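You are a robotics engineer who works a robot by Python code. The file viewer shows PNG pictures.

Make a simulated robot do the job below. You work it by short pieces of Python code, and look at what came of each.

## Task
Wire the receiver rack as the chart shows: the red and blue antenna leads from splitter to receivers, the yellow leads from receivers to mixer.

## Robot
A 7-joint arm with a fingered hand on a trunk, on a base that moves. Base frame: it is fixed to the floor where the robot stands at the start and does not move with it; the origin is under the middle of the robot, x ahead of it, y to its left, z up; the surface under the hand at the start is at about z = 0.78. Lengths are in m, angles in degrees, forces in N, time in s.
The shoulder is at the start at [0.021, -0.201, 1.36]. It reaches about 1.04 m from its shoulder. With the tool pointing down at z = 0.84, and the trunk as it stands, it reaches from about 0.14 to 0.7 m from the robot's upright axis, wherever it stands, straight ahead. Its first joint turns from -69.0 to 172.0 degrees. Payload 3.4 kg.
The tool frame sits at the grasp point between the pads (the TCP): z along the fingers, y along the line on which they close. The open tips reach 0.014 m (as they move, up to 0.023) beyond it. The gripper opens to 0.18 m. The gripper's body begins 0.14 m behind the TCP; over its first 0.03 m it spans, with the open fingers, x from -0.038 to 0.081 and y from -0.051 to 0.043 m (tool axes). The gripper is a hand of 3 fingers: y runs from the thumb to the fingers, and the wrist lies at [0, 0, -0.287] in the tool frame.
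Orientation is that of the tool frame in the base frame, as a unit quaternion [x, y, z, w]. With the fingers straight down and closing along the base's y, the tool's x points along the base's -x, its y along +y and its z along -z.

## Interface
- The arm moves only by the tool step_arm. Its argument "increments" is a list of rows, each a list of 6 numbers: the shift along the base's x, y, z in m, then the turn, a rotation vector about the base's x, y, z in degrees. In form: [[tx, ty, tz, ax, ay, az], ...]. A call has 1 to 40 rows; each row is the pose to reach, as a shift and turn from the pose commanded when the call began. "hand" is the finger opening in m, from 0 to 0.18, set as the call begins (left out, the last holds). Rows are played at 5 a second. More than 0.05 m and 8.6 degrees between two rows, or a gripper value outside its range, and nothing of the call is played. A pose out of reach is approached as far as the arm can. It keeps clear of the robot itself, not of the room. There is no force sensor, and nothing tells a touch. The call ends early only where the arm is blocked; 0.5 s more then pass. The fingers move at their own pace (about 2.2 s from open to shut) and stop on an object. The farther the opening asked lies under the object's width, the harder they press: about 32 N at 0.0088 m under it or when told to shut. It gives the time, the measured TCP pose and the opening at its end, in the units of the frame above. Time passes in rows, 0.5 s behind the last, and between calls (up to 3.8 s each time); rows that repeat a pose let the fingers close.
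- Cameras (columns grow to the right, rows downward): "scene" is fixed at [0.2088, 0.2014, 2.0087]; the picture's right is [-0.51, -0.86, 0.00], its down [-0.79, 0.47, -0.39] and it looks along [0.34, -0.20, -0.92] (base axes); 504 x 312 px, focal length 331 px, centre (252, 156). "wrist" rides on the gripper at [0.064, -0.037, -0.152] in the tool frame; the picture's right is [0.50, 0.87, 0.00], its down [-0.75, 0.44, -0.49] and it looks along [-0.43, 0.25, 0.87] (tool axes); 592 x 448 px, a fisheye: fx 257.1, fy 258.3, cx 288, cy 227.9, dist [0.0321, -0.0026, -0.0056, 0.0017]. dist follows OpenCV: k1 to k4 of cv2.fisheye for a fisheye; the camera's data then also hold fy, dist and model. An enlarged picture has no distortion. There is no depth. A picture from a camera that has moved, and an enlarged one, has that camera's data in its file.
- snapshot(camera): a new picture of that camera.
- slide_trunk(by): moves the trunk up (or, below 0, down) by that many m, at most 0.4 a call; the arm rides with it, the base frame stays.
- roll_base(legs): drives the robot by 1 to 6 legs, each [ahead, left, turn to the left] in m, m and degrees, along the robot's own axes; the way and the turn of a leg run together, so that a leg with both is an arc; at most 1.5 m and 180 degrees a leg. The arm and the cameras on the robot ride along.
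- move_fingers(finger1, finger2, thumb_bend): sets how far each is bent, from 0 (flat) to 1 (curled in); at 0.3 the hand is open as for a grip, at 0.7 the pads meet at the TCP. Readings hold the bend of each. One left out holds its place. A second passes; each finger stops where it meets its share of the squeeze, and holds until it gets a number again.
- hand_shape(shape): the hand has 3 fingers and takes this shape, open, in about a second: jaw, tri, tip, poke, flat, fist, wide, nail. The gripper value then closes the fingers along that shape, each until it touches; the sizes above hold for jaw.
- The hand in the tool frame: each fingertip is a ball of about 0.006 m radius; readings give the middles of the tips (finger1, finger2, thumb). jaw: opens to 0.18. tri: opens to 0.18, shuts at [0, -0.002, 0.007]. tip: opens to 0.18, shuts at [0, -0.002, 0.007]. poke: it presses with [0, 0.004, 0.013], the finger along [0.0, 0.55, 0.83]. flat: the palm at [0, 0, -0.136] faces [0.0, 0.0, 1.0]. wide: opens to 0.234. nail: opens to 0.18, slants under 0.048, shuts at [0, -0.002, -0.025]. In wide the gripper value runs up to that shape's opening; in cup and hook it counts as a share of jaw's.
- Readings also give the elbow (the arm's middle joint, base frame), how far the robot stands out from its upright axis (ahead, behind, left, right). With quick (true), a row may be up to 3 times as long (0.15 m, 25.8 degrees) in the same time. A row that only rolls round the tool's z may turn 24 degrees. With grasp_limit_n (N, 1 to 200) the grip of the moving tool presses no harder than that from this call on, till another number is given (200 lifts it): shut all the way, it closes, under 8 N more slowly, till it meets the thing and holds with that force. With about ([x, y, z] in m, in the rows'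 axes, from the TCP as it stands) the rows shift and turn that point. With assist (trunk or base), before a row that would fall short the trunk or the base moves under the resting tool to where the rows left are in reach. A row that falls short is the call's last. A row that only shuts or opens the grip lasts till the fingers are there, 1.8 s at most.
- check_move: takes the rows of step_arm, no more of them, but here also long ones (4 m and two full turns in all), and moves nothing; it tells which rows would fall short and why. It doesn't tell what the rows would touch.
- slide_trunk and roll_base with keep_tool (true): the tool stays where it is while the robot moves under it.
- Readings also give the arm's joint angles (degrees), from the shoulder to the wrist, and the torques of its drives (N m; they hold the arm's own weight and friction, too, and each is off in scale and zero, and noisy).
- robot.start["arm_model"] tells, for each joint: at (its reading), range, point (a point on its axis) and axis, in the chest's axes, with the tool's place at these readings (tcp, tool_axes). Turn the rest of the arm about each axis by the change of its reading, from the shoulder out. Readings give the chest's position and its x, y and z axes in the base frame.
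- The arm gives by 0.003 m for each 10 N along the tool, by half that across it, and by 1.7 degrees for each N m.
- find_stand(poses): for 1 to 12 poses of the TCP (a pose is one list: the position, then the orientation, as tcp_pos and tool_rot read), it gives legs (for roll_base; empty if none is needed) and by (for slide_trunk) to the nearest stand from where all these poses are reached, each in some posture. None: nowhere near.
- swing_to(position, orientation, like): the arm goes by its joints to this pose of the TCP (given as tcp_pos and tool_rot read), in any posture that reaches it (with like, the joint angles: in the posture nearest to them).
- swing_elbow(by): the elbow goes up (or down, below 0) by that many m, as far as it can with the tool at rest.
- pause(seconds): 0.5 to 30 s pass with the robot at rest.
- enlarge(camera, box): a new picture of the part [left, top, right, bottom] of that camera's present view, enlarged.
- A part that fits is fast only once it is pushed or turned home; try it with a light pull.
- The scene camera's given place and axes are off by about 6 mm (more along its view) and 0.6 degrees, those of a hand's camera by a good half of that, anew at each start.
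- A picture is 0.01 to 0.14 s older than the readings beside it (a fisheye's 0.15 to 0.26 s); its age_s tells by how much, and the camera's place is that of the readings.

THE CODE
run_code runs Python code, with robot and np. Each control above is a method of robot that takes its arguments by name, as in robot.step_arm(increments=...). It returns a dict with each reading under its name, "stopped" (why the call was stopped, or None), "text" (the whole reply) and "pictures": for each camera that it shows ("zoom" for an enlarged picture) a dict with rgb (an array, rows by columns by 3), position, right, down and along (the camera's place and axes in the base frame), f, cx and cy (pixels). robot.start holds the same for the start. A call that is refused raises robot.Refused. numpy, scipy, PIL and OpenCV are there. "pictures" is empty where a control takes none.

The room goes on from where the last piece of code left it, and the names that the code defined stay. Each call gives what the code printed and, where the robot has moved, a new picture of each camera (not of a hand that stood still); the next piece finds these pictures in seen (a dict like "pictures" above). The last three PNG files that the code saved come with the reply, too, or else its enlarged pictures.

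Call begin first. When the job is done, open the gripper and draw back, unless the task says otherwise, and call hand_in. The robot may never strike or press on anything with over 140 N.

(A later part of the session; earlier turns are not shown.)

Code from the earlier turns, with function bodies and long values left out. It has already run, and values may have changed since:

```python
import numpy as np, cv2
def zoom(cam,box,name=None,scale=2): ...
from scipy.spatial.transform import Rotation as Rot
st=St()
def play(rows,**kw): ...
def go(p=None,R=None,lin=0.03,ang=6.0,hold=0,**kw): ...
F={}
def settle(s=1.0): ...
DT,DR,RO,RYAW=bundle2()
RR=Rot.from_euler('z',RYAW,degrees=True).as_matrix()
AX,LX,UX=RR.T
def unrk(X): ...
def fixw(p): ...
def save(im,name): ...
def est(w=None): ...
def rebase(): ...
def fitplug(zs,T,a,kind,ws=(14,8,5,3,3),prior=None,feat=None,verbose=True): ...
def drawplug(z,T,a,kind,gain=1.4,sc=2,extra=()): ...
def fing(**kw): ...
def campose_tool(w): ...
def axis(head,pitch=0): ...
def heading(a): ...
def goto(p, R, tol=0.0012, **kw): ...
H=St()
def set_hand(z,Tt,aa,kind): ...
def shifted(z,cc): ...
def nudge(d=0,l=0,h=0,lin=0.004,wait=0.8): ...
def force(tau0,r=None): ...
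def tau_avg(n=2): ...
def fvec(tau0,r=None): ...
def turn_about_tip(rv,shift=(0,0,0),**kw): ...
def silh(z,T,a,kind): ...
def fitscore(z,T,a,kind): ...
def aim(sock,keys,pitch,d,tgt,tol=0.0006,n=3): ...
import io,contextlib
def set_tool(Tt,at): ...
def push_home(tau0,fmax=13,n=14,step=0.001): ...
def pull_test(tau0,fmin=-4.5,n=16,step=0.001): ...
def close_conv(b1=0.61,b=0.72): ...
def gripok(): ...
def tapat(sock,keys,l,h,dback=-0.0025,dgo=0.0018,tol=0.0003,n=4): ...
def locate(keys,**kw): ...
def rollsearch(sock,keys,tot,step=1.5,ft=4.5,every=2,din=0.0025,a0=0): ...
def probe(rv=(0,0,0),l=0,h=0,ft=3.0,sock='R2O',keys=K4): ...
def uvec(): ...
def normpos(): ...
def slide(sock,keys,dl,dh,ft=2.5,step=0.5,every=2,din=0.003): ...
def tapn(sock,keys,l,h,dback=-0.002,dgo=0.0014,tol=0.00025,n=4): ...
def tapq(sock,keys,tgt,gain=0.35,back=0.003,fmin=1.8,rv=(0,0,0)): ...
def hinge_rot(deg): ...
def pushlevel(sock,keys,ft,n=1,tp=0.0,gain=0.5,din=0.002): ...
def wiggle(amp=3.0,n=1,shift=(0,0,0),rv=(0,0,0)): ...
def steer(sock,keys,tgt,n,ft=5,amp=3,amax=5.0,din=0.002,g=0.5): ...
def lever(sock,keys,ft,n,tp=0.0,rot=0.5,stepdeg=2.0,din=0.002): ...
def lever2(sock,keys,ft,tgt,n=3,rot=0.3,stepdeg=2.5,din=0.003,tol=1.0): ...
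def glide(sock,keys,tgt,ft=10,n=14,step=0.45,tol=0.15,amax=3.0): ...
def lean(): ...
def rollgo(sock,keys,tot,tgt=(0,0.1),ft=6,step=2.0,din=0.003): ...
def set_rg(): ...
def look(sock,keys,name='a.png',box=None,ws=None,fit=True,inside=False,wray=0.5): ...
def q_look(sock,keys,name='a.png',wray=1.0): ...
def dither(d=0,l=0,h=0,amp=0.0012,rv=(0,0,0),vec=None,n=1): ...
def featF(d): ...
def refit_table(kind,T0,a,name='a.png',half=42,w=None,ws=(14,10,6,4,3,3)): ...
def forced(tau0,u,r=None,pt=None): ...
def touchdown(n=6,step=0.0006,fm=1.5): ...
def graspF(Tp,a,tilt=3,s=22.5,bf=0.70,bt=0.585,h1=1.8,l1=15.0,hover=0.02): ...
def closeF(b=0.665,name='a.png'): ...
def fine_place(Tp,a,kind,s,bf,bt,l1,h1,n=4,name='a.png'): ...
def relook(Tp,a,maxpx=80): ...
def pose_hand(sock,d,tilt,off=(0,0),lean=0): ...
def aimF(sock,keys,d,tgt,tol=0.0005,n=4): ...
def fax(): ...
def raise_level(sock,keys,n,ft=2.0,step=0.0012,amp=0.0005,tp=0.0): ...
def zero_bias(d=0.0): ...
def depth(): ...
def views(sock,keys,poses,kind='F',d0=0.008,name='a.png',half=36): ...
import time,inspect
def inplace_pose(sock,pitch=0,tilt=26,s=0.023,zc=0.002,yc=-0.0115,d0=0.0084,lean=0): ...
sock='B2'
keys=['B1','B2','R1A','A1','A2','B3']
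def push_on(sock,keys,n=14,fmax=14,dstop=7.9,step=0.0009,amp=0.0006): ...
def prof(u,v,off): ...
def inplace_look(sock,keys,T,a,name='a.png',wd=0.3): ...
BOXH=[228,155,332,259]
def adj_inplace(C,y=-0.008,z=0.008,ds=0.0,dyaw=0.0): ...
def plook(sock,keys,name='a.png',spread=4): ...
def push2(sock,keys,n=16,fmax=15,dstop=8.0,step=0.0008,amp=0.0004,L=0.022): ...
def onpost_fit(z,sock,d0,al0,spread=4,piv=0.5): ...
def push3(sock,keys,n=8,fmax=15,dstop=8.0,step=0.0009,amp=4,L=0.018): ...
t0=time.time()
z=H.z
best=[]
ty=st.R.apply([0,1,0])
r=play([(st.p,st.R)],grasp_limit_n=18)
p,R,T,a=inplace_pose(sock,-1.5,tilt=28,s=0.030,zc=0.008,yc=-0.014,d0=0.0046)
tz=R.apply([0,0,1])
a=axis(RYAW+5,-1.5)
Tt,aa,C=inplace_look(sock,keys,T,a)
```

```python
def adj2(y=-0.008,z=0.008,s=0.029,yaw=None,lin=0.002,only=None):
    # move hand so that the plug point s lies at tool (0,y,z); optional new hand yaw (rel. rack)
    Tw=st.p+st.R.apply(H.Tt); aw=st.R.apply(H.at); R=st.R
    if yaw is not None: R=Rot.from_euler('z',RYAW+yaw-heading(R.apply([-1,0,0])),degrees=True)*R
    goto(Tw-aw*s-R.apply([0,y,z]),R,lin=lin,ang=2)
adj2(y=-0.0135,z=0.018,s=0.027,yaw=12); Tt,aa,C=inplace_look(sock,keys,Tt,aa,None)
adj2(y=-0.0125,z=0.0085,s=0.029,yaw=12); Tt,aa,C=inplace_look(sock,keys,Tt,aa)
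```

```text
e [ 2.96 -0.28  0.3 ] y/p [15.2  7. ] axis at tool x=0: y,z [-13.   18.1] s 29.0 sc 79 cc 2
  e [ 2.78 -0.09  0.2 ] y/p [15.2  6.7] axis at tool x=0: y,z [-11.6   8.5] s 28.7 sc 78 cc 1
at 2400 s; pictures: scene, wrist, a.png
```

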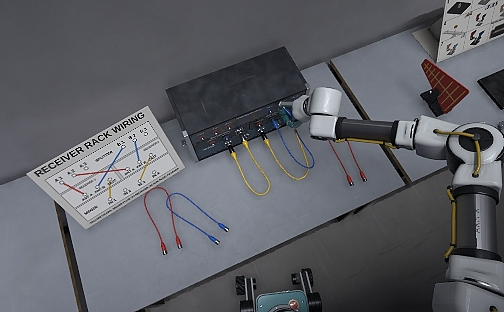

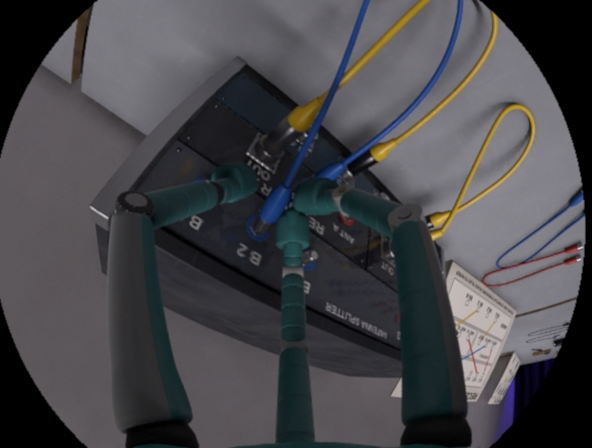

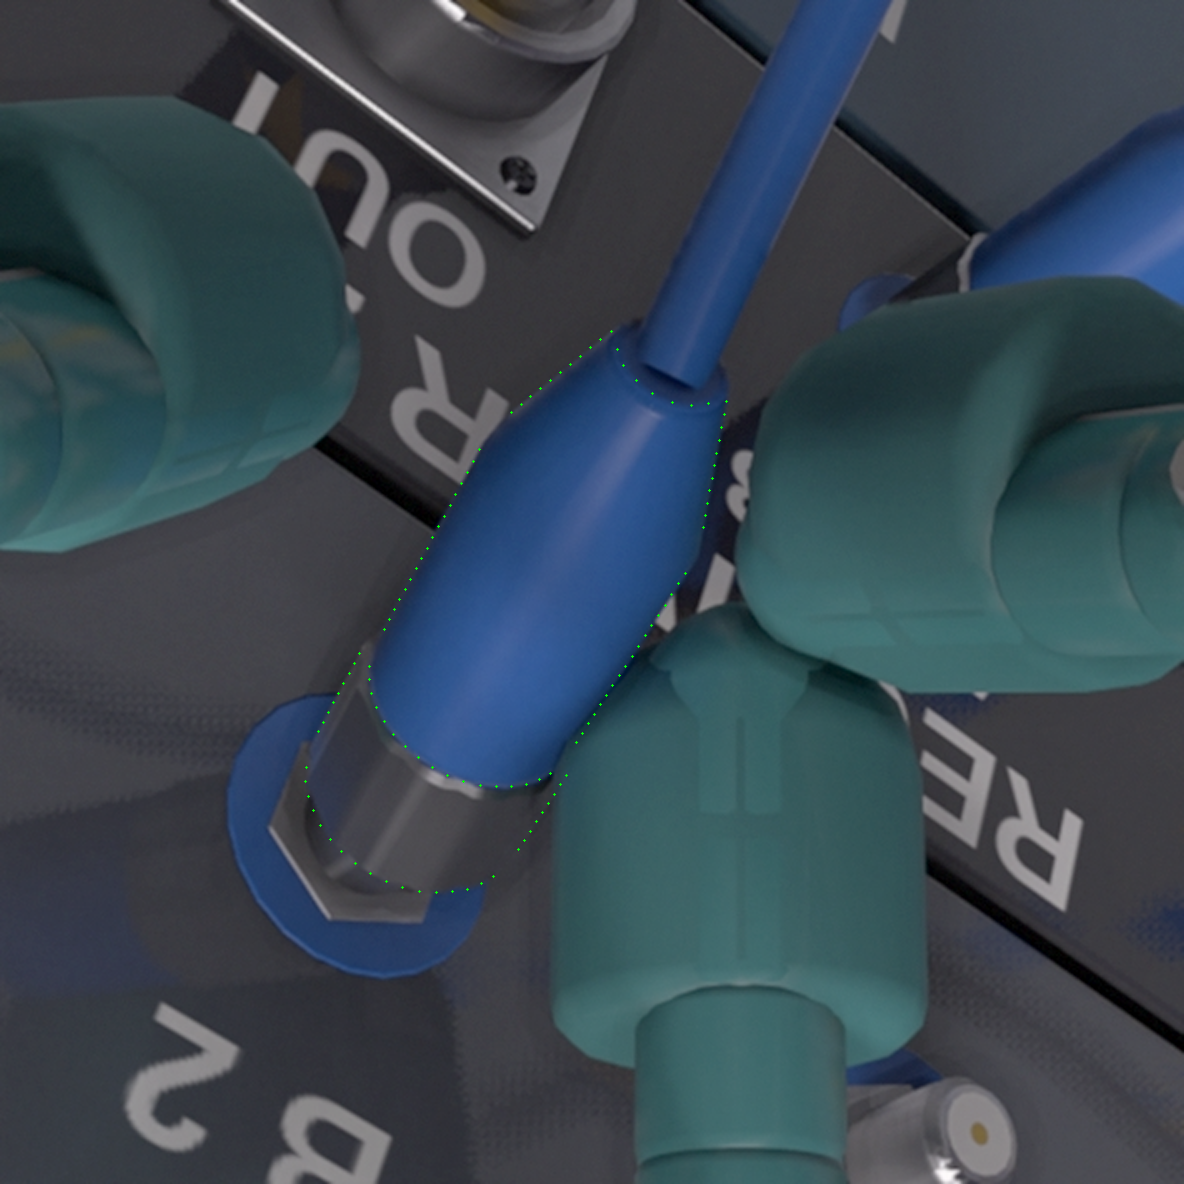

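```python
adj2(y=-0.011,z=0.0085,s=0.029,yaw=6); tau0=tau_avg(3)
fing(thumb_bend=0.63); fing(thumb_bend=0.655); settle(0.5)
def pl0(sock,keys,y0,p0,name='a.png'):
    with contextlib.redirect_stdout(io.StringIO()): cc=locate(keys)
    z=shifted(fixw(zoom('wrist',BOXH)),cc); d0=H.e[0]
    a=axis(RYAW+y0,p0); T=F[sock]+AX*d0*0.5+a*d0*0.5
    pr=lambda T,a_:list((RR.T@(T-a_*d0*0.5-(F[sock]+AX*d0*0.5)))*1000*[1.5,4,8])
    out=[]
    for ws in [(20,10,5,3),(8,5,3)]:
        Tt,aa=fitplug([z],T,a,'F',ws=ws,verbose=False,prior=pr); out.append((fitscore(z,Tt,aa,'F'),Tt,aa))
    s,Tt,aa=max(out,key=lambda o:o[0])
    set_hand(z,Tt,aa,'F'); H.z=z; H.e=unrk(Tt)-unrk(F[sock]); H.al=RR.T@aa; H.bias=0; H.sc=s
    C=H.Tt-H.at*H.Tt[0]/H.at[0]; sg=(H.Tt-np.array([0,0,0.0075]))@H.at; H.C=C; H.s=sg; H.G=H.Tt-H.at*0.033
    print('e',(H.e*1000).round(2),'dep %.2f'%depth(),'y/p',np.degrees(H.al[1:]).round(1),'yz',(C[1:]*1000).round(1),'s %.1f'%(sg*1000),'sc %.0f'%s,'cc',H.loc.count(':'),'F %.1f'%force(tau0),fvec(tau0).round(1),'tips',(np.array(st.r['fingertips'])[:,:2]*1000).round(1).ravel(),'tcp d %.1f'%((est()[0]-F[sock])@AX*1000))
    if name: save(drawplug(z,Tt,aa,'F'),name)
    return H.e,np.degrees(np.arcsin(H.al[1:]))
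t0=time.time(); pl0(sock,keys,6,6); print(time.time()-t0)
```

```text
bend [0.7, 0.7, 0.62] gap 0.0109 tips [[5.9, 2.6, 7.0], [-6.3, 4.1, 6.9], [0.4, -22.8, 6.3]]
bend [0.7, 0.69, 0.65] gap 0.008 tips [[6.0, 5.0, 6.5], [-6.5, 5.6, 8.4], [0.1, -18.4, 7.6]]
e [ 3.13 -0.16  0.16] dep 3.37 y/p [6.3 6.3] yz [-6.7  7.5] s 28.7 sc 44 cc 2 F 0.5 [-0.9  0.3  1.4] tips [  6.    5.   -6.5   5.6   0.1 -18.4] tcp d -29.7
20.07425284385681
at 2407 s; pictures: scene, wrist, a.png
```

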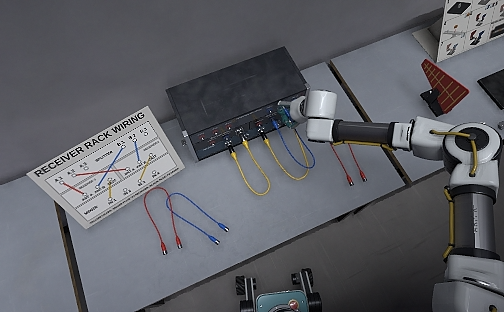

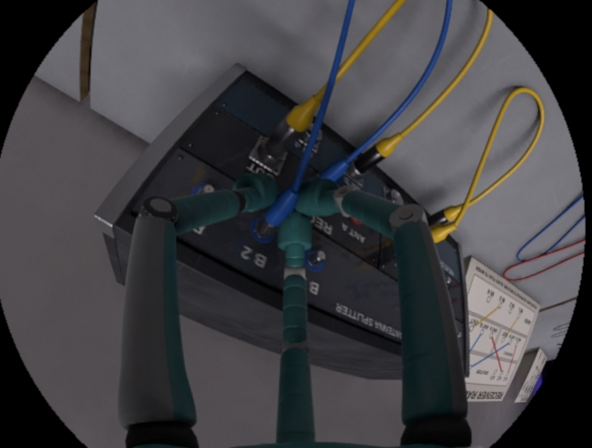

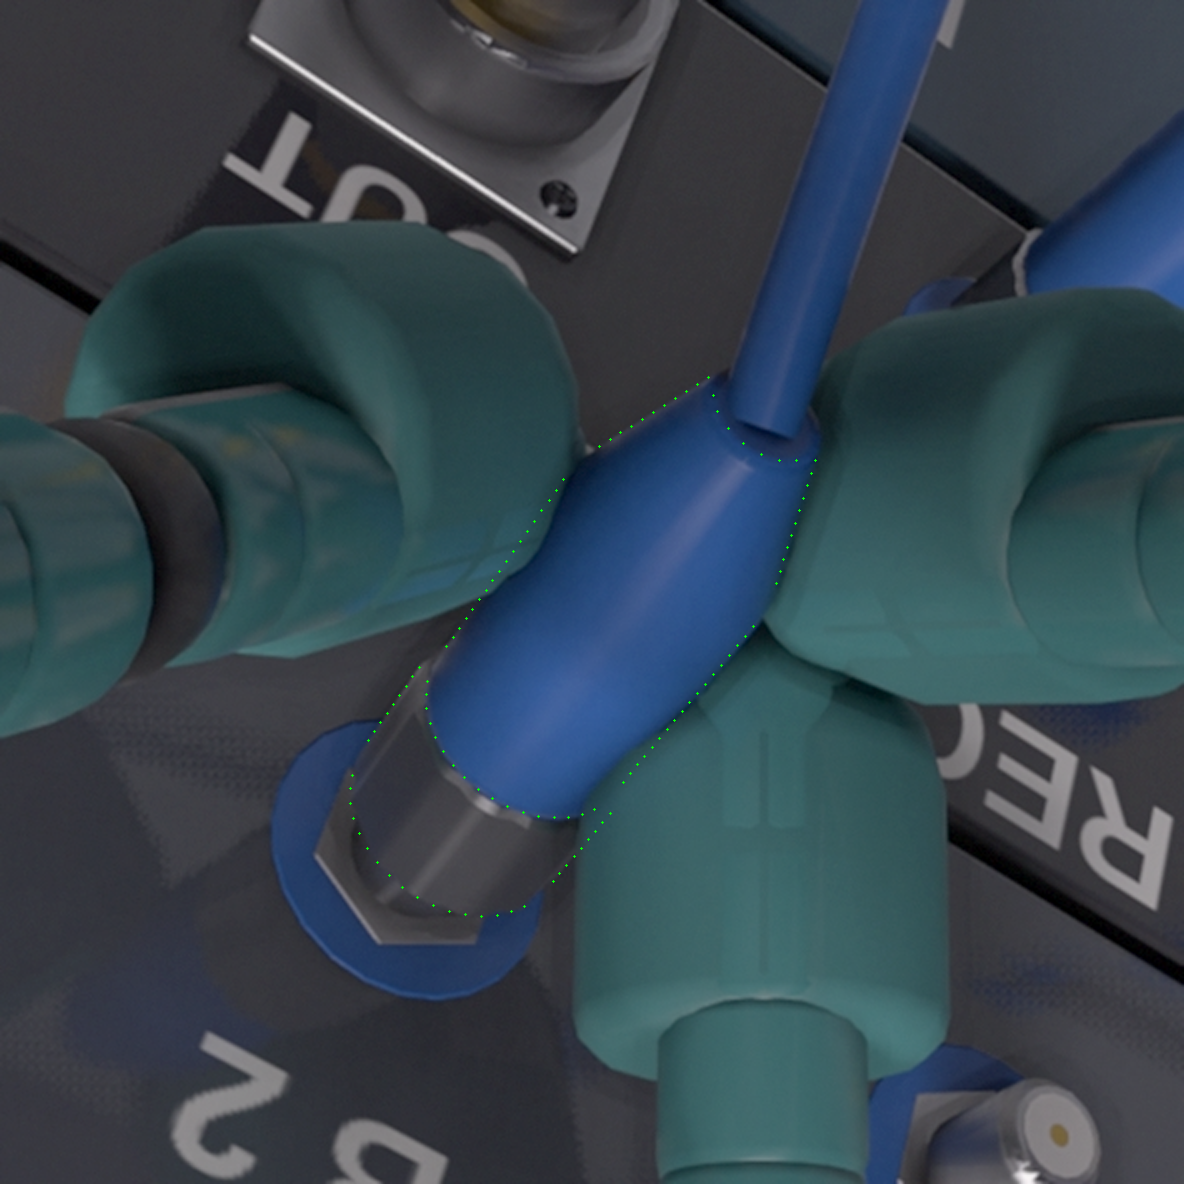

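```python
keys=['B1','B3']
fing(thumb_bend=0.675); settle(0.5); t0=time.time(); e,al=pl0(sock,keys,5,6,None); print(time.time()-t0)
turn_about_tip((0,0,-al[0]),shift=(0.0008,0,0),ang=2); settle(0.5); e,al=pl0(sock,keys,0,al[1],None)
nudge(d=0.0005,h=np.radians(al[1])*0.025,lin=0.001); e,al=pl0(sock,keys,al[0],0.5)
```

```text
bend [0.7, 0.69, 0.67] gap 0.0066 tips [[6.0, 3.3, 7.7], [-6.5, 5.6, 8.4], [-0.4, -16.3, 8.4]]
e [ 3.18 -0.17  0.16] dep 3.42 y/p [6.1 6.9] yz [-6.7  7.9] s 28.9 sc 42 cc 2 F 1.3 [0.  0.1 1.3] tips [  6.    3.3  -5.7   3.9  -0.4 -16.3] tcp d -30.0
10.807914018630981
e [ 3.03 -0.29  0.17] dep 3.28 y/p [0.1 6.9] yz [-7.2  8.1] s 28.7 sc 44 cc 2 F 3.5 [2.2 0.4 1.2] tips [  6.3   3.2  -6.1   4.   -0.4 -16.3] tcp d -30.4
e [ 3.8  -0.1   0.06] dep 3.89 y/p [0.3 0.6] yz [-7.1  8.1] s 29.2 sc 37 cc 2 F 4.0 [2.2 0.1 2.1] tips [  6.2   3.1  -6.1   4.   -0.4 -16.3] tcp d -29.8
at 2412 s; pictures: scene, wrist, a.png
```

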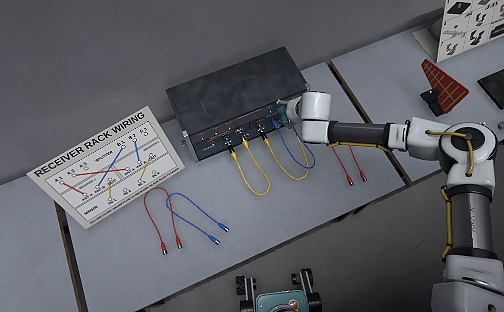

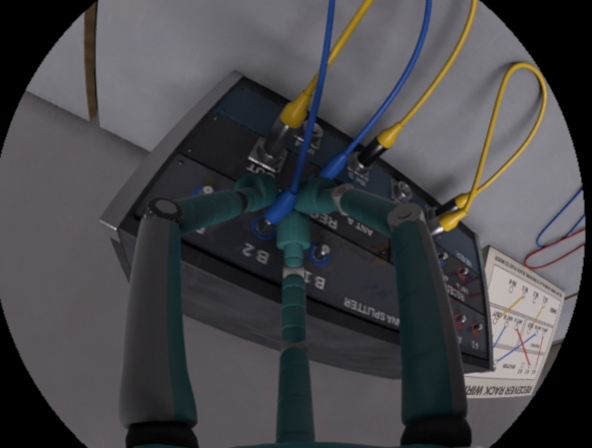

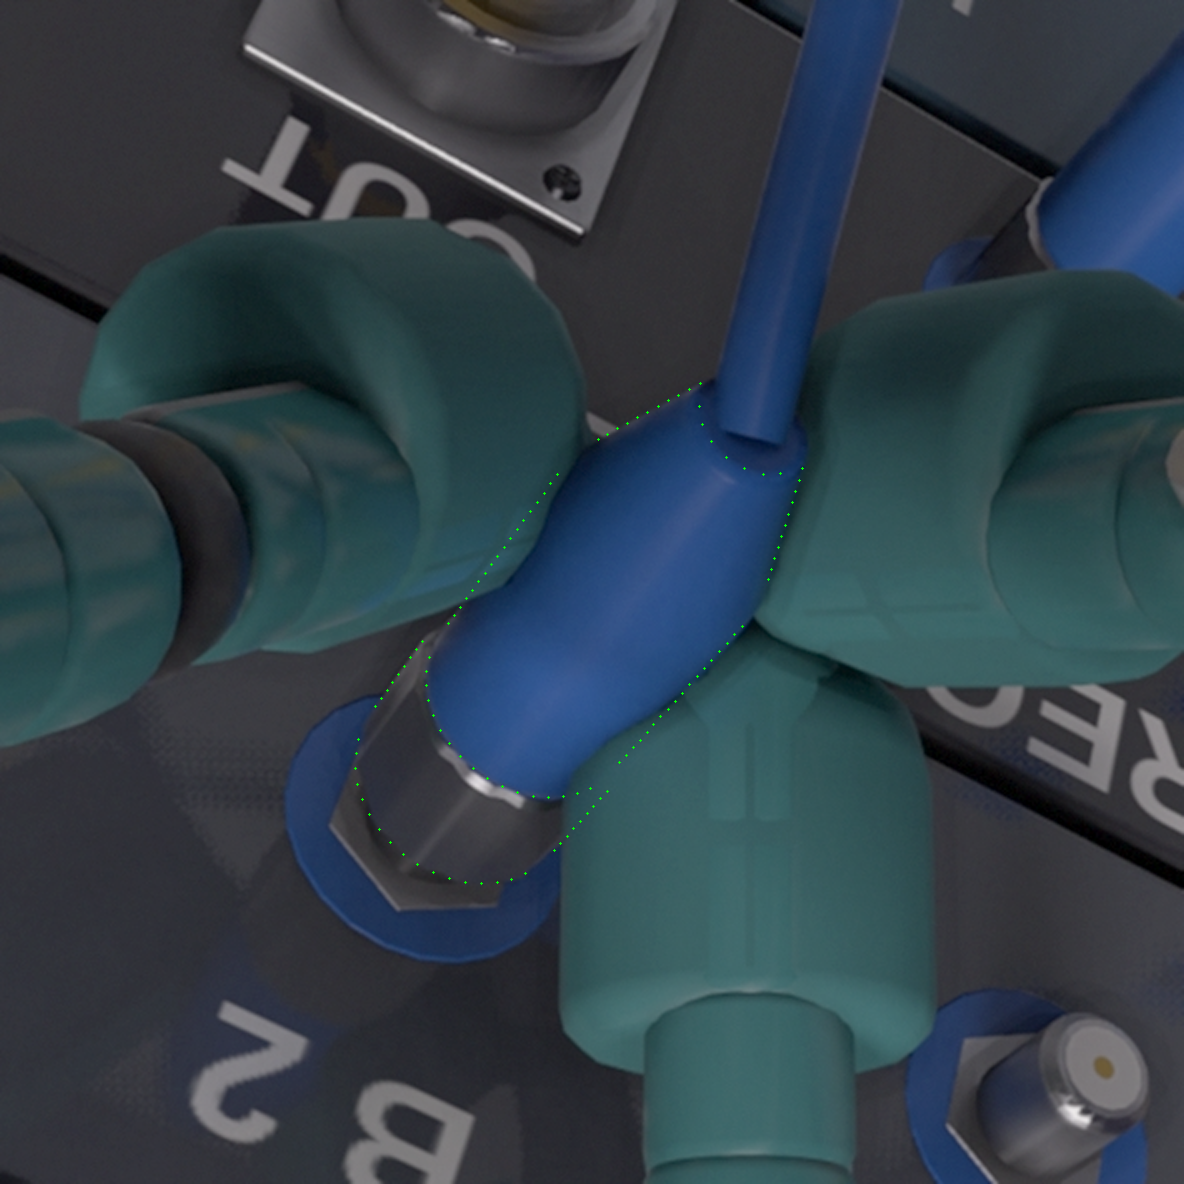

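```python
def push4(sock,keys,n=8,fmax=16,dstop=8.0,step=0.001,L=0.018,dlim=-0.0205):
    for i in range(n):
        al=np.degrees(np.arcsin(H.al[1:]))
        nudge(d=step,l=float(np.clip(np.radians(al[0])*L,-0.0007,0.0007)),h=float(np.clip(np.radians(al[1])*L,-0.0007,0.0007)),wait=0.6)
        H.e=H.e+np.array([0.0003,0,0]); e,al=pl0(sock,keys,al[0]*0.6,al[1]*0.6)
        if depth()>dstop: return 1
        if fax()>fmax or H.sc<25 or abs(al).max()>7 or abs(e[1])>0.0015 or not 0.004<H.C[2]<0.0125 or (est()[0]-F[sock])@AX>dlim: return -1
    return 0
print(push4(sock,keys,n=9))
```

```text
e [ 3.98 -0.1   0.01] dep 4.00 y/p [1.2 0.4] yz [-7.3  8.1] s 28.7 sc 39 cc 2 F 5.6 [4.7 0.2 0.9] tips [  6.2   3.1  -6.1   4.   -0.4 -16.3] tcp d -29.6
e [ 4.09 -0.08  0.01] dep 4.10 y/p [1.3 0.5] yz [-7.3  8.2] s 28.7 sc 39 cc 2 F 6.4 [5.7 0.1 0.7] tips [  6.2   3.1  -6.1   4.   -0.4 -16.3] tcp d -29.0
e [ 4.15 -0.09  0.01] dep 4.16 y/p [0.8 0.4] yz [-7.4  8.1] s 28.5 sc 36 cc 2 F 7.5 [6.2 0.7 1.1] tips [  7.3   2.4  -4.7   4.4   0.2 -17.5] tcp d -28.8
e [5.46 0.25 0.05] dep 5.53 y/p [-0.5 -0.8] yz [-7.3  7.8] s 28.0 sc 15 cc 2 F 6.5 [5.5 0.2 1. ] tips [  4.8   5.4  -6.5   6.    0.4 -14.5] tcp d -26.5
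-1
at 2416 s; pictures: scene, wrist, a.png
```

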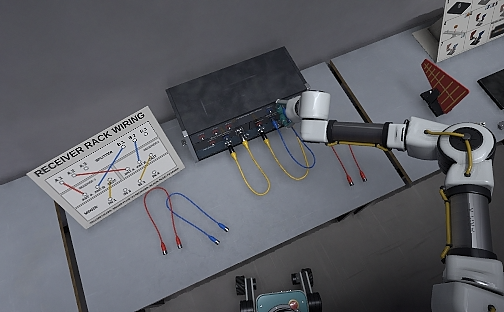

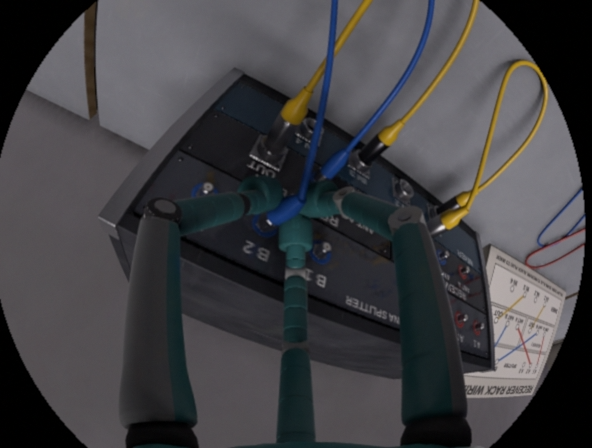

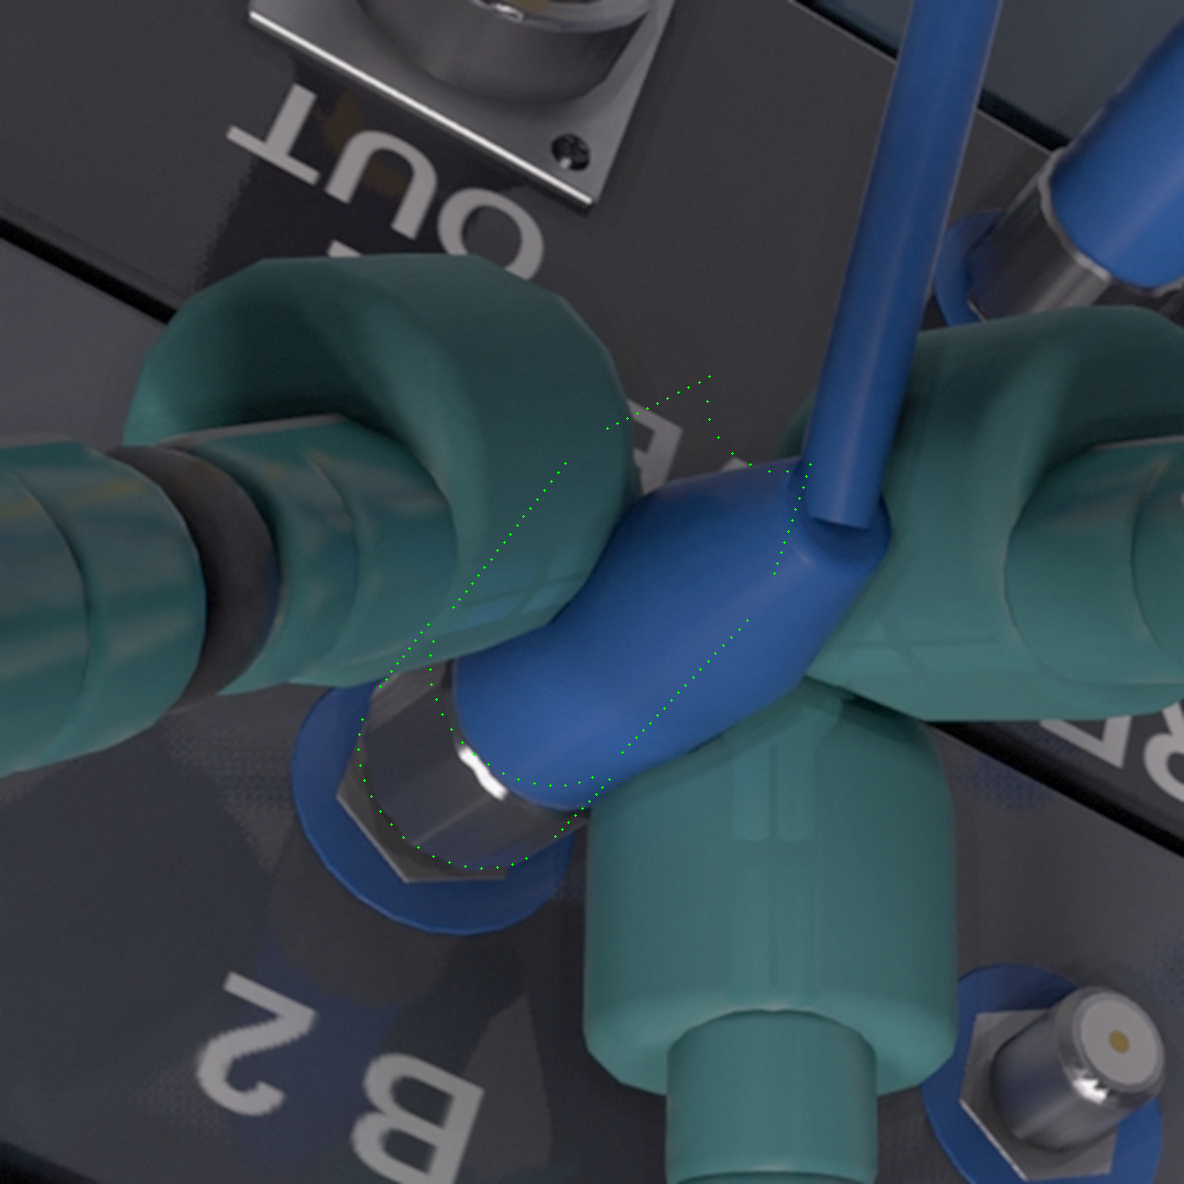

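```python
H.e=np.array([0.005,0,0]); e,al=pl0(sock,keys,-9,-2,'b.png')
dither(d=0.0,l=np.radians(al[0])*0.024,h=np.radians(al[1])*0.024,amp=0.0002); e,al=pl0(sock,keys,al[0]*0.2,al[1]*0.2)
```

```text
e [ 6.22 -0.18  0.01] dep 6.24 y/p [-10.2  -2.1] yz [-2.7  7.1] s 29.7 sc 32 cc 2 F 6.5 [5.5 0.2 1. ] tips [  4.8   5.4  -6.5   6.    0.4 -14.5] tcp d -26.5
e [ 7.92 -0.19  0.33] dep 8.40 y/p [-0.   4.5] yz [-4.9  9.5] s 28.6 sc 31 cc 2 F 2.9 [ 2.3 -1.2  1.5] tips [  6.5   1.8  -4.7   5.2   1.5 -15.5] tcp d -25.0
at 2418 s; pictures: scene, wrist, b.png, a.png
```

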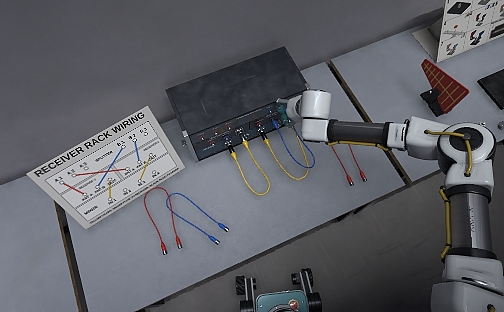

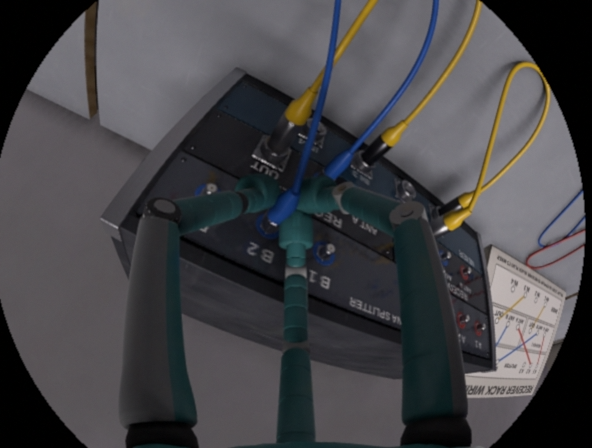

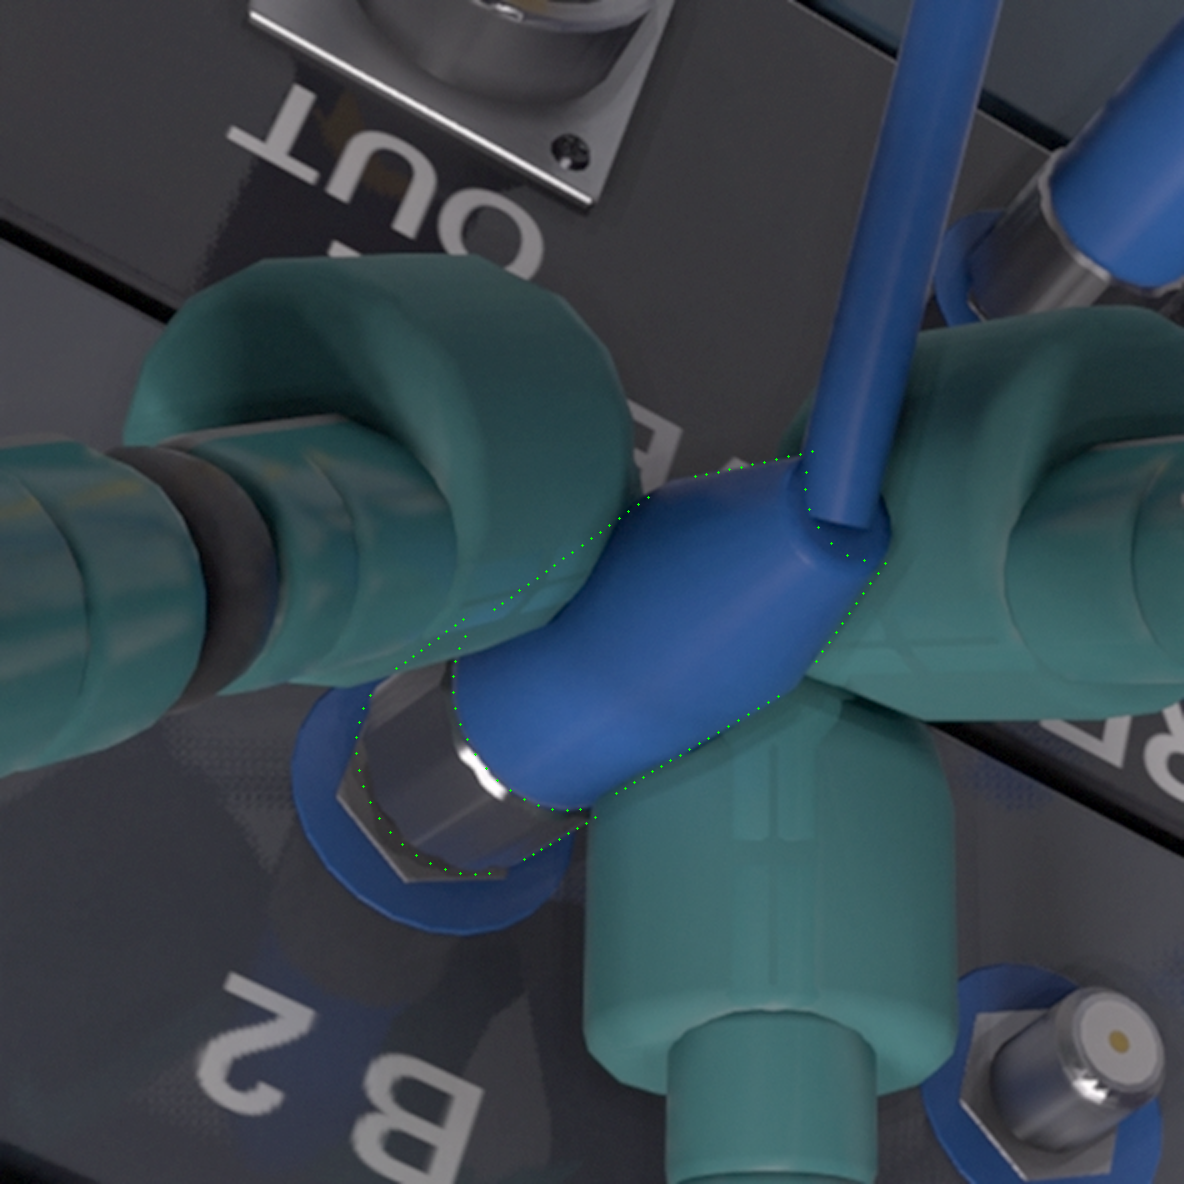

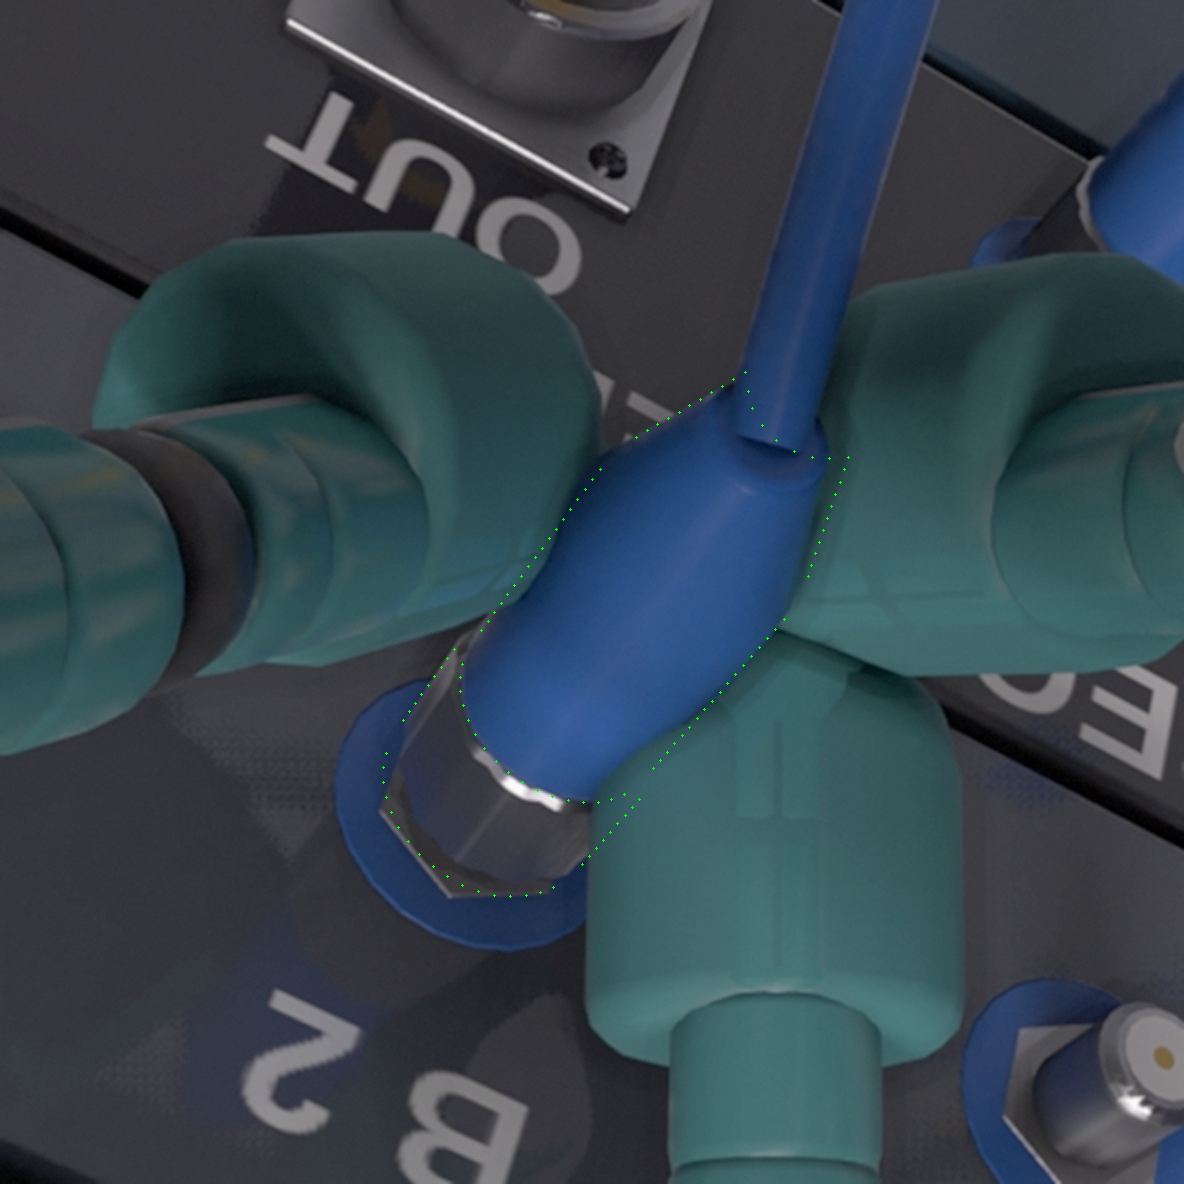

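```python
H.e=np.array([0.0048,0,0]); e,al=pl0(sock,keys,2,-1,'b.png')
r=play([(st.p,st.R)],grasp_limit_n=200); fing(thumb_bend=0.69); settle(0.5)
H.e=np.array([0.0048,0,0]); e,al=pl0(sock,keys,al[0],al[1])
```

```text
e [ 5.43 -0.05 -0.07] dep 5.33 y/p [ 2.8 -2.6] yz [-6.1  6.1] s 25.9 sc 36 cc 2 F 2.9 [ 2.3 -1.2  1.5] tips [  6.5   1.8  -4.7   5.2   1.5 -15.5] tcp d -25.0
bend [0.69, 0.69, 0.68] gap 0.0045 tips [[8.0, 4.9, 4.8], [-5.9, 6.9, 6.5], [-0.5, -11.6, 7.2]]
e [ 5.47  0.21 -0.24] dep 5.13 y/p [ 2.4 -6.9] yz [-5.4  3.9] s 25.9 sc 17 cc 2 F 1.7 [ 1.3 -1.4  1.3] tips [  7.1   4.2  -5.5   8.5   0.1 -11.4] tcp d -24.2
at 2420 s; pictures: scene, wrist, b.png, a.png
```

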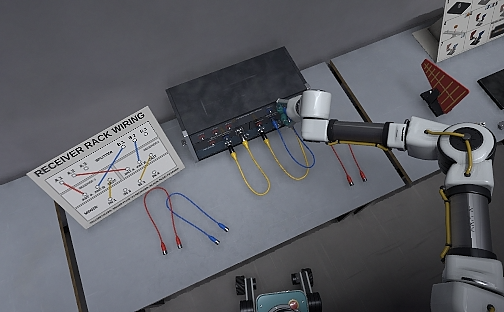

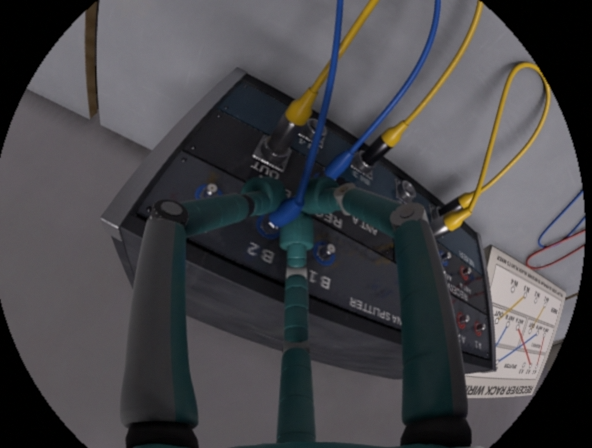

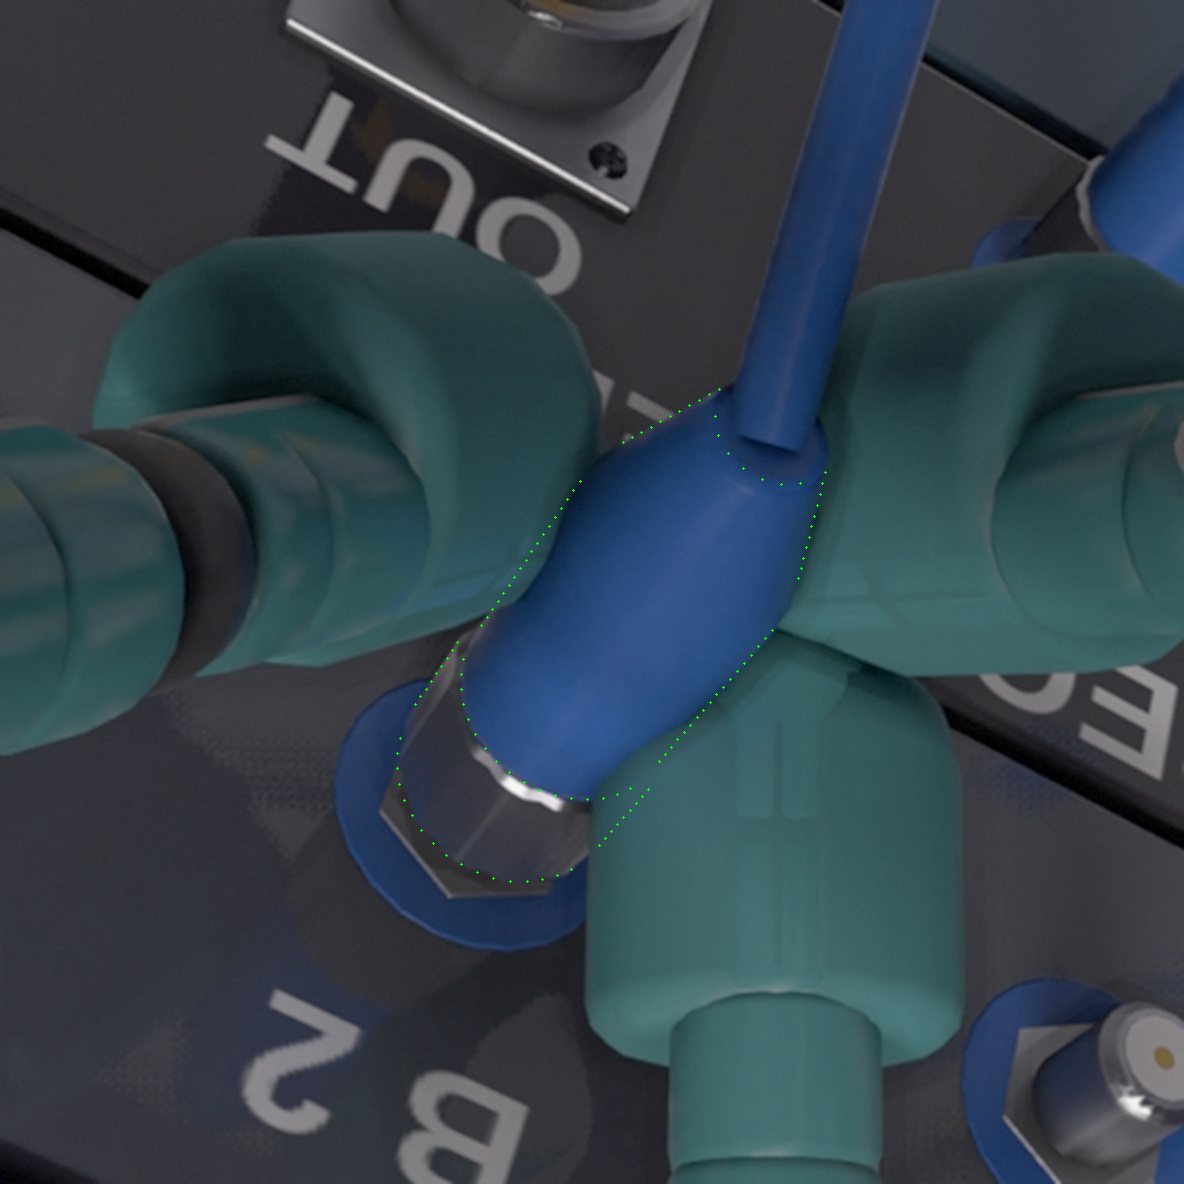

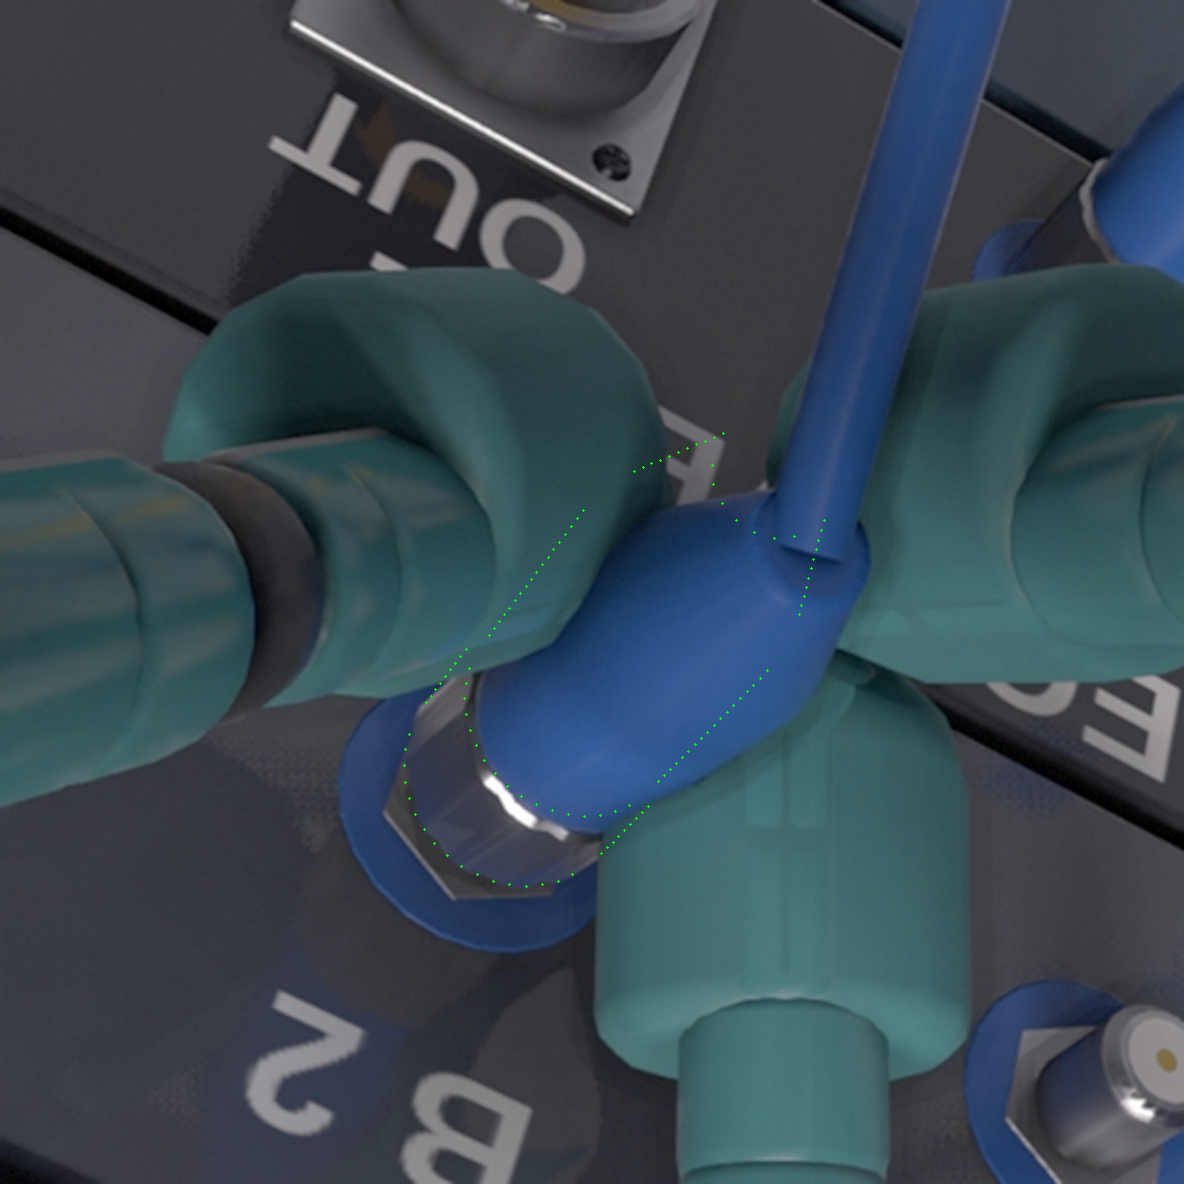

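```python
H.e=np.array([0.005,0,0]); e,al=pl0(sock,keys,-4,-8,None)
nudge(l=np.radians(al[0])*0.022,h=np.radians(al[1])*0.020,lin=0.002,wait=0.5); H.e=np.array([0.005,0,0]); e,al=pl0(sock,keys,0,-2,'b.png')
fing(finger1=0.66,finger2=0.66,thumb_bend=0.61); settle(0.5); H.e=np.array([0.0046,0,0]); e,al=pl0(sock,keys,0,-1)
```

```text
e [ 5.55  0.1  -0.38] dep 5.01 y/p [-2.2 -9.9] yz [-3.2  2.2] s 26.1 sc 29 cc 2 F 1.7 [ 1.3 -1.4  1.3] tips [  7.1   4.2  -5.5   8.5   0.1 -11.4] tcp d -24.2
e [ 5.3   0.16 -0.19] dep 5.02 y/p [ 0.7 -5.3] yz [-4.1  1.5] s 25.6 sc 16 cc 2 F 2.2 [ 4.4 -1.9 -1.3] tips [  5.    3.4  -6.1   6.9  -0.2 -10. ] tcp d -24.4
bend [0.66, 0.67, 0.61] gap 0.0226 tips [[14.3, 8.1, 7.1], [-10.8, 8.7, 4.4], [-0.2, -28.1, 8.4]]
e [4.29 0.08 0.07] dep 4.40 y/p [2.5 0.8] yz [-4.7  3.2] s 23.7 sc 60 cc 1 F -1.2 [-1.2 -0.9  0.5] tips [ 14.3   8.1 -11.2   7.5  -0.2 -28.1] tcp d -23.6
at 2424 s; pictures: scene, wrist, b.png, a.png
```

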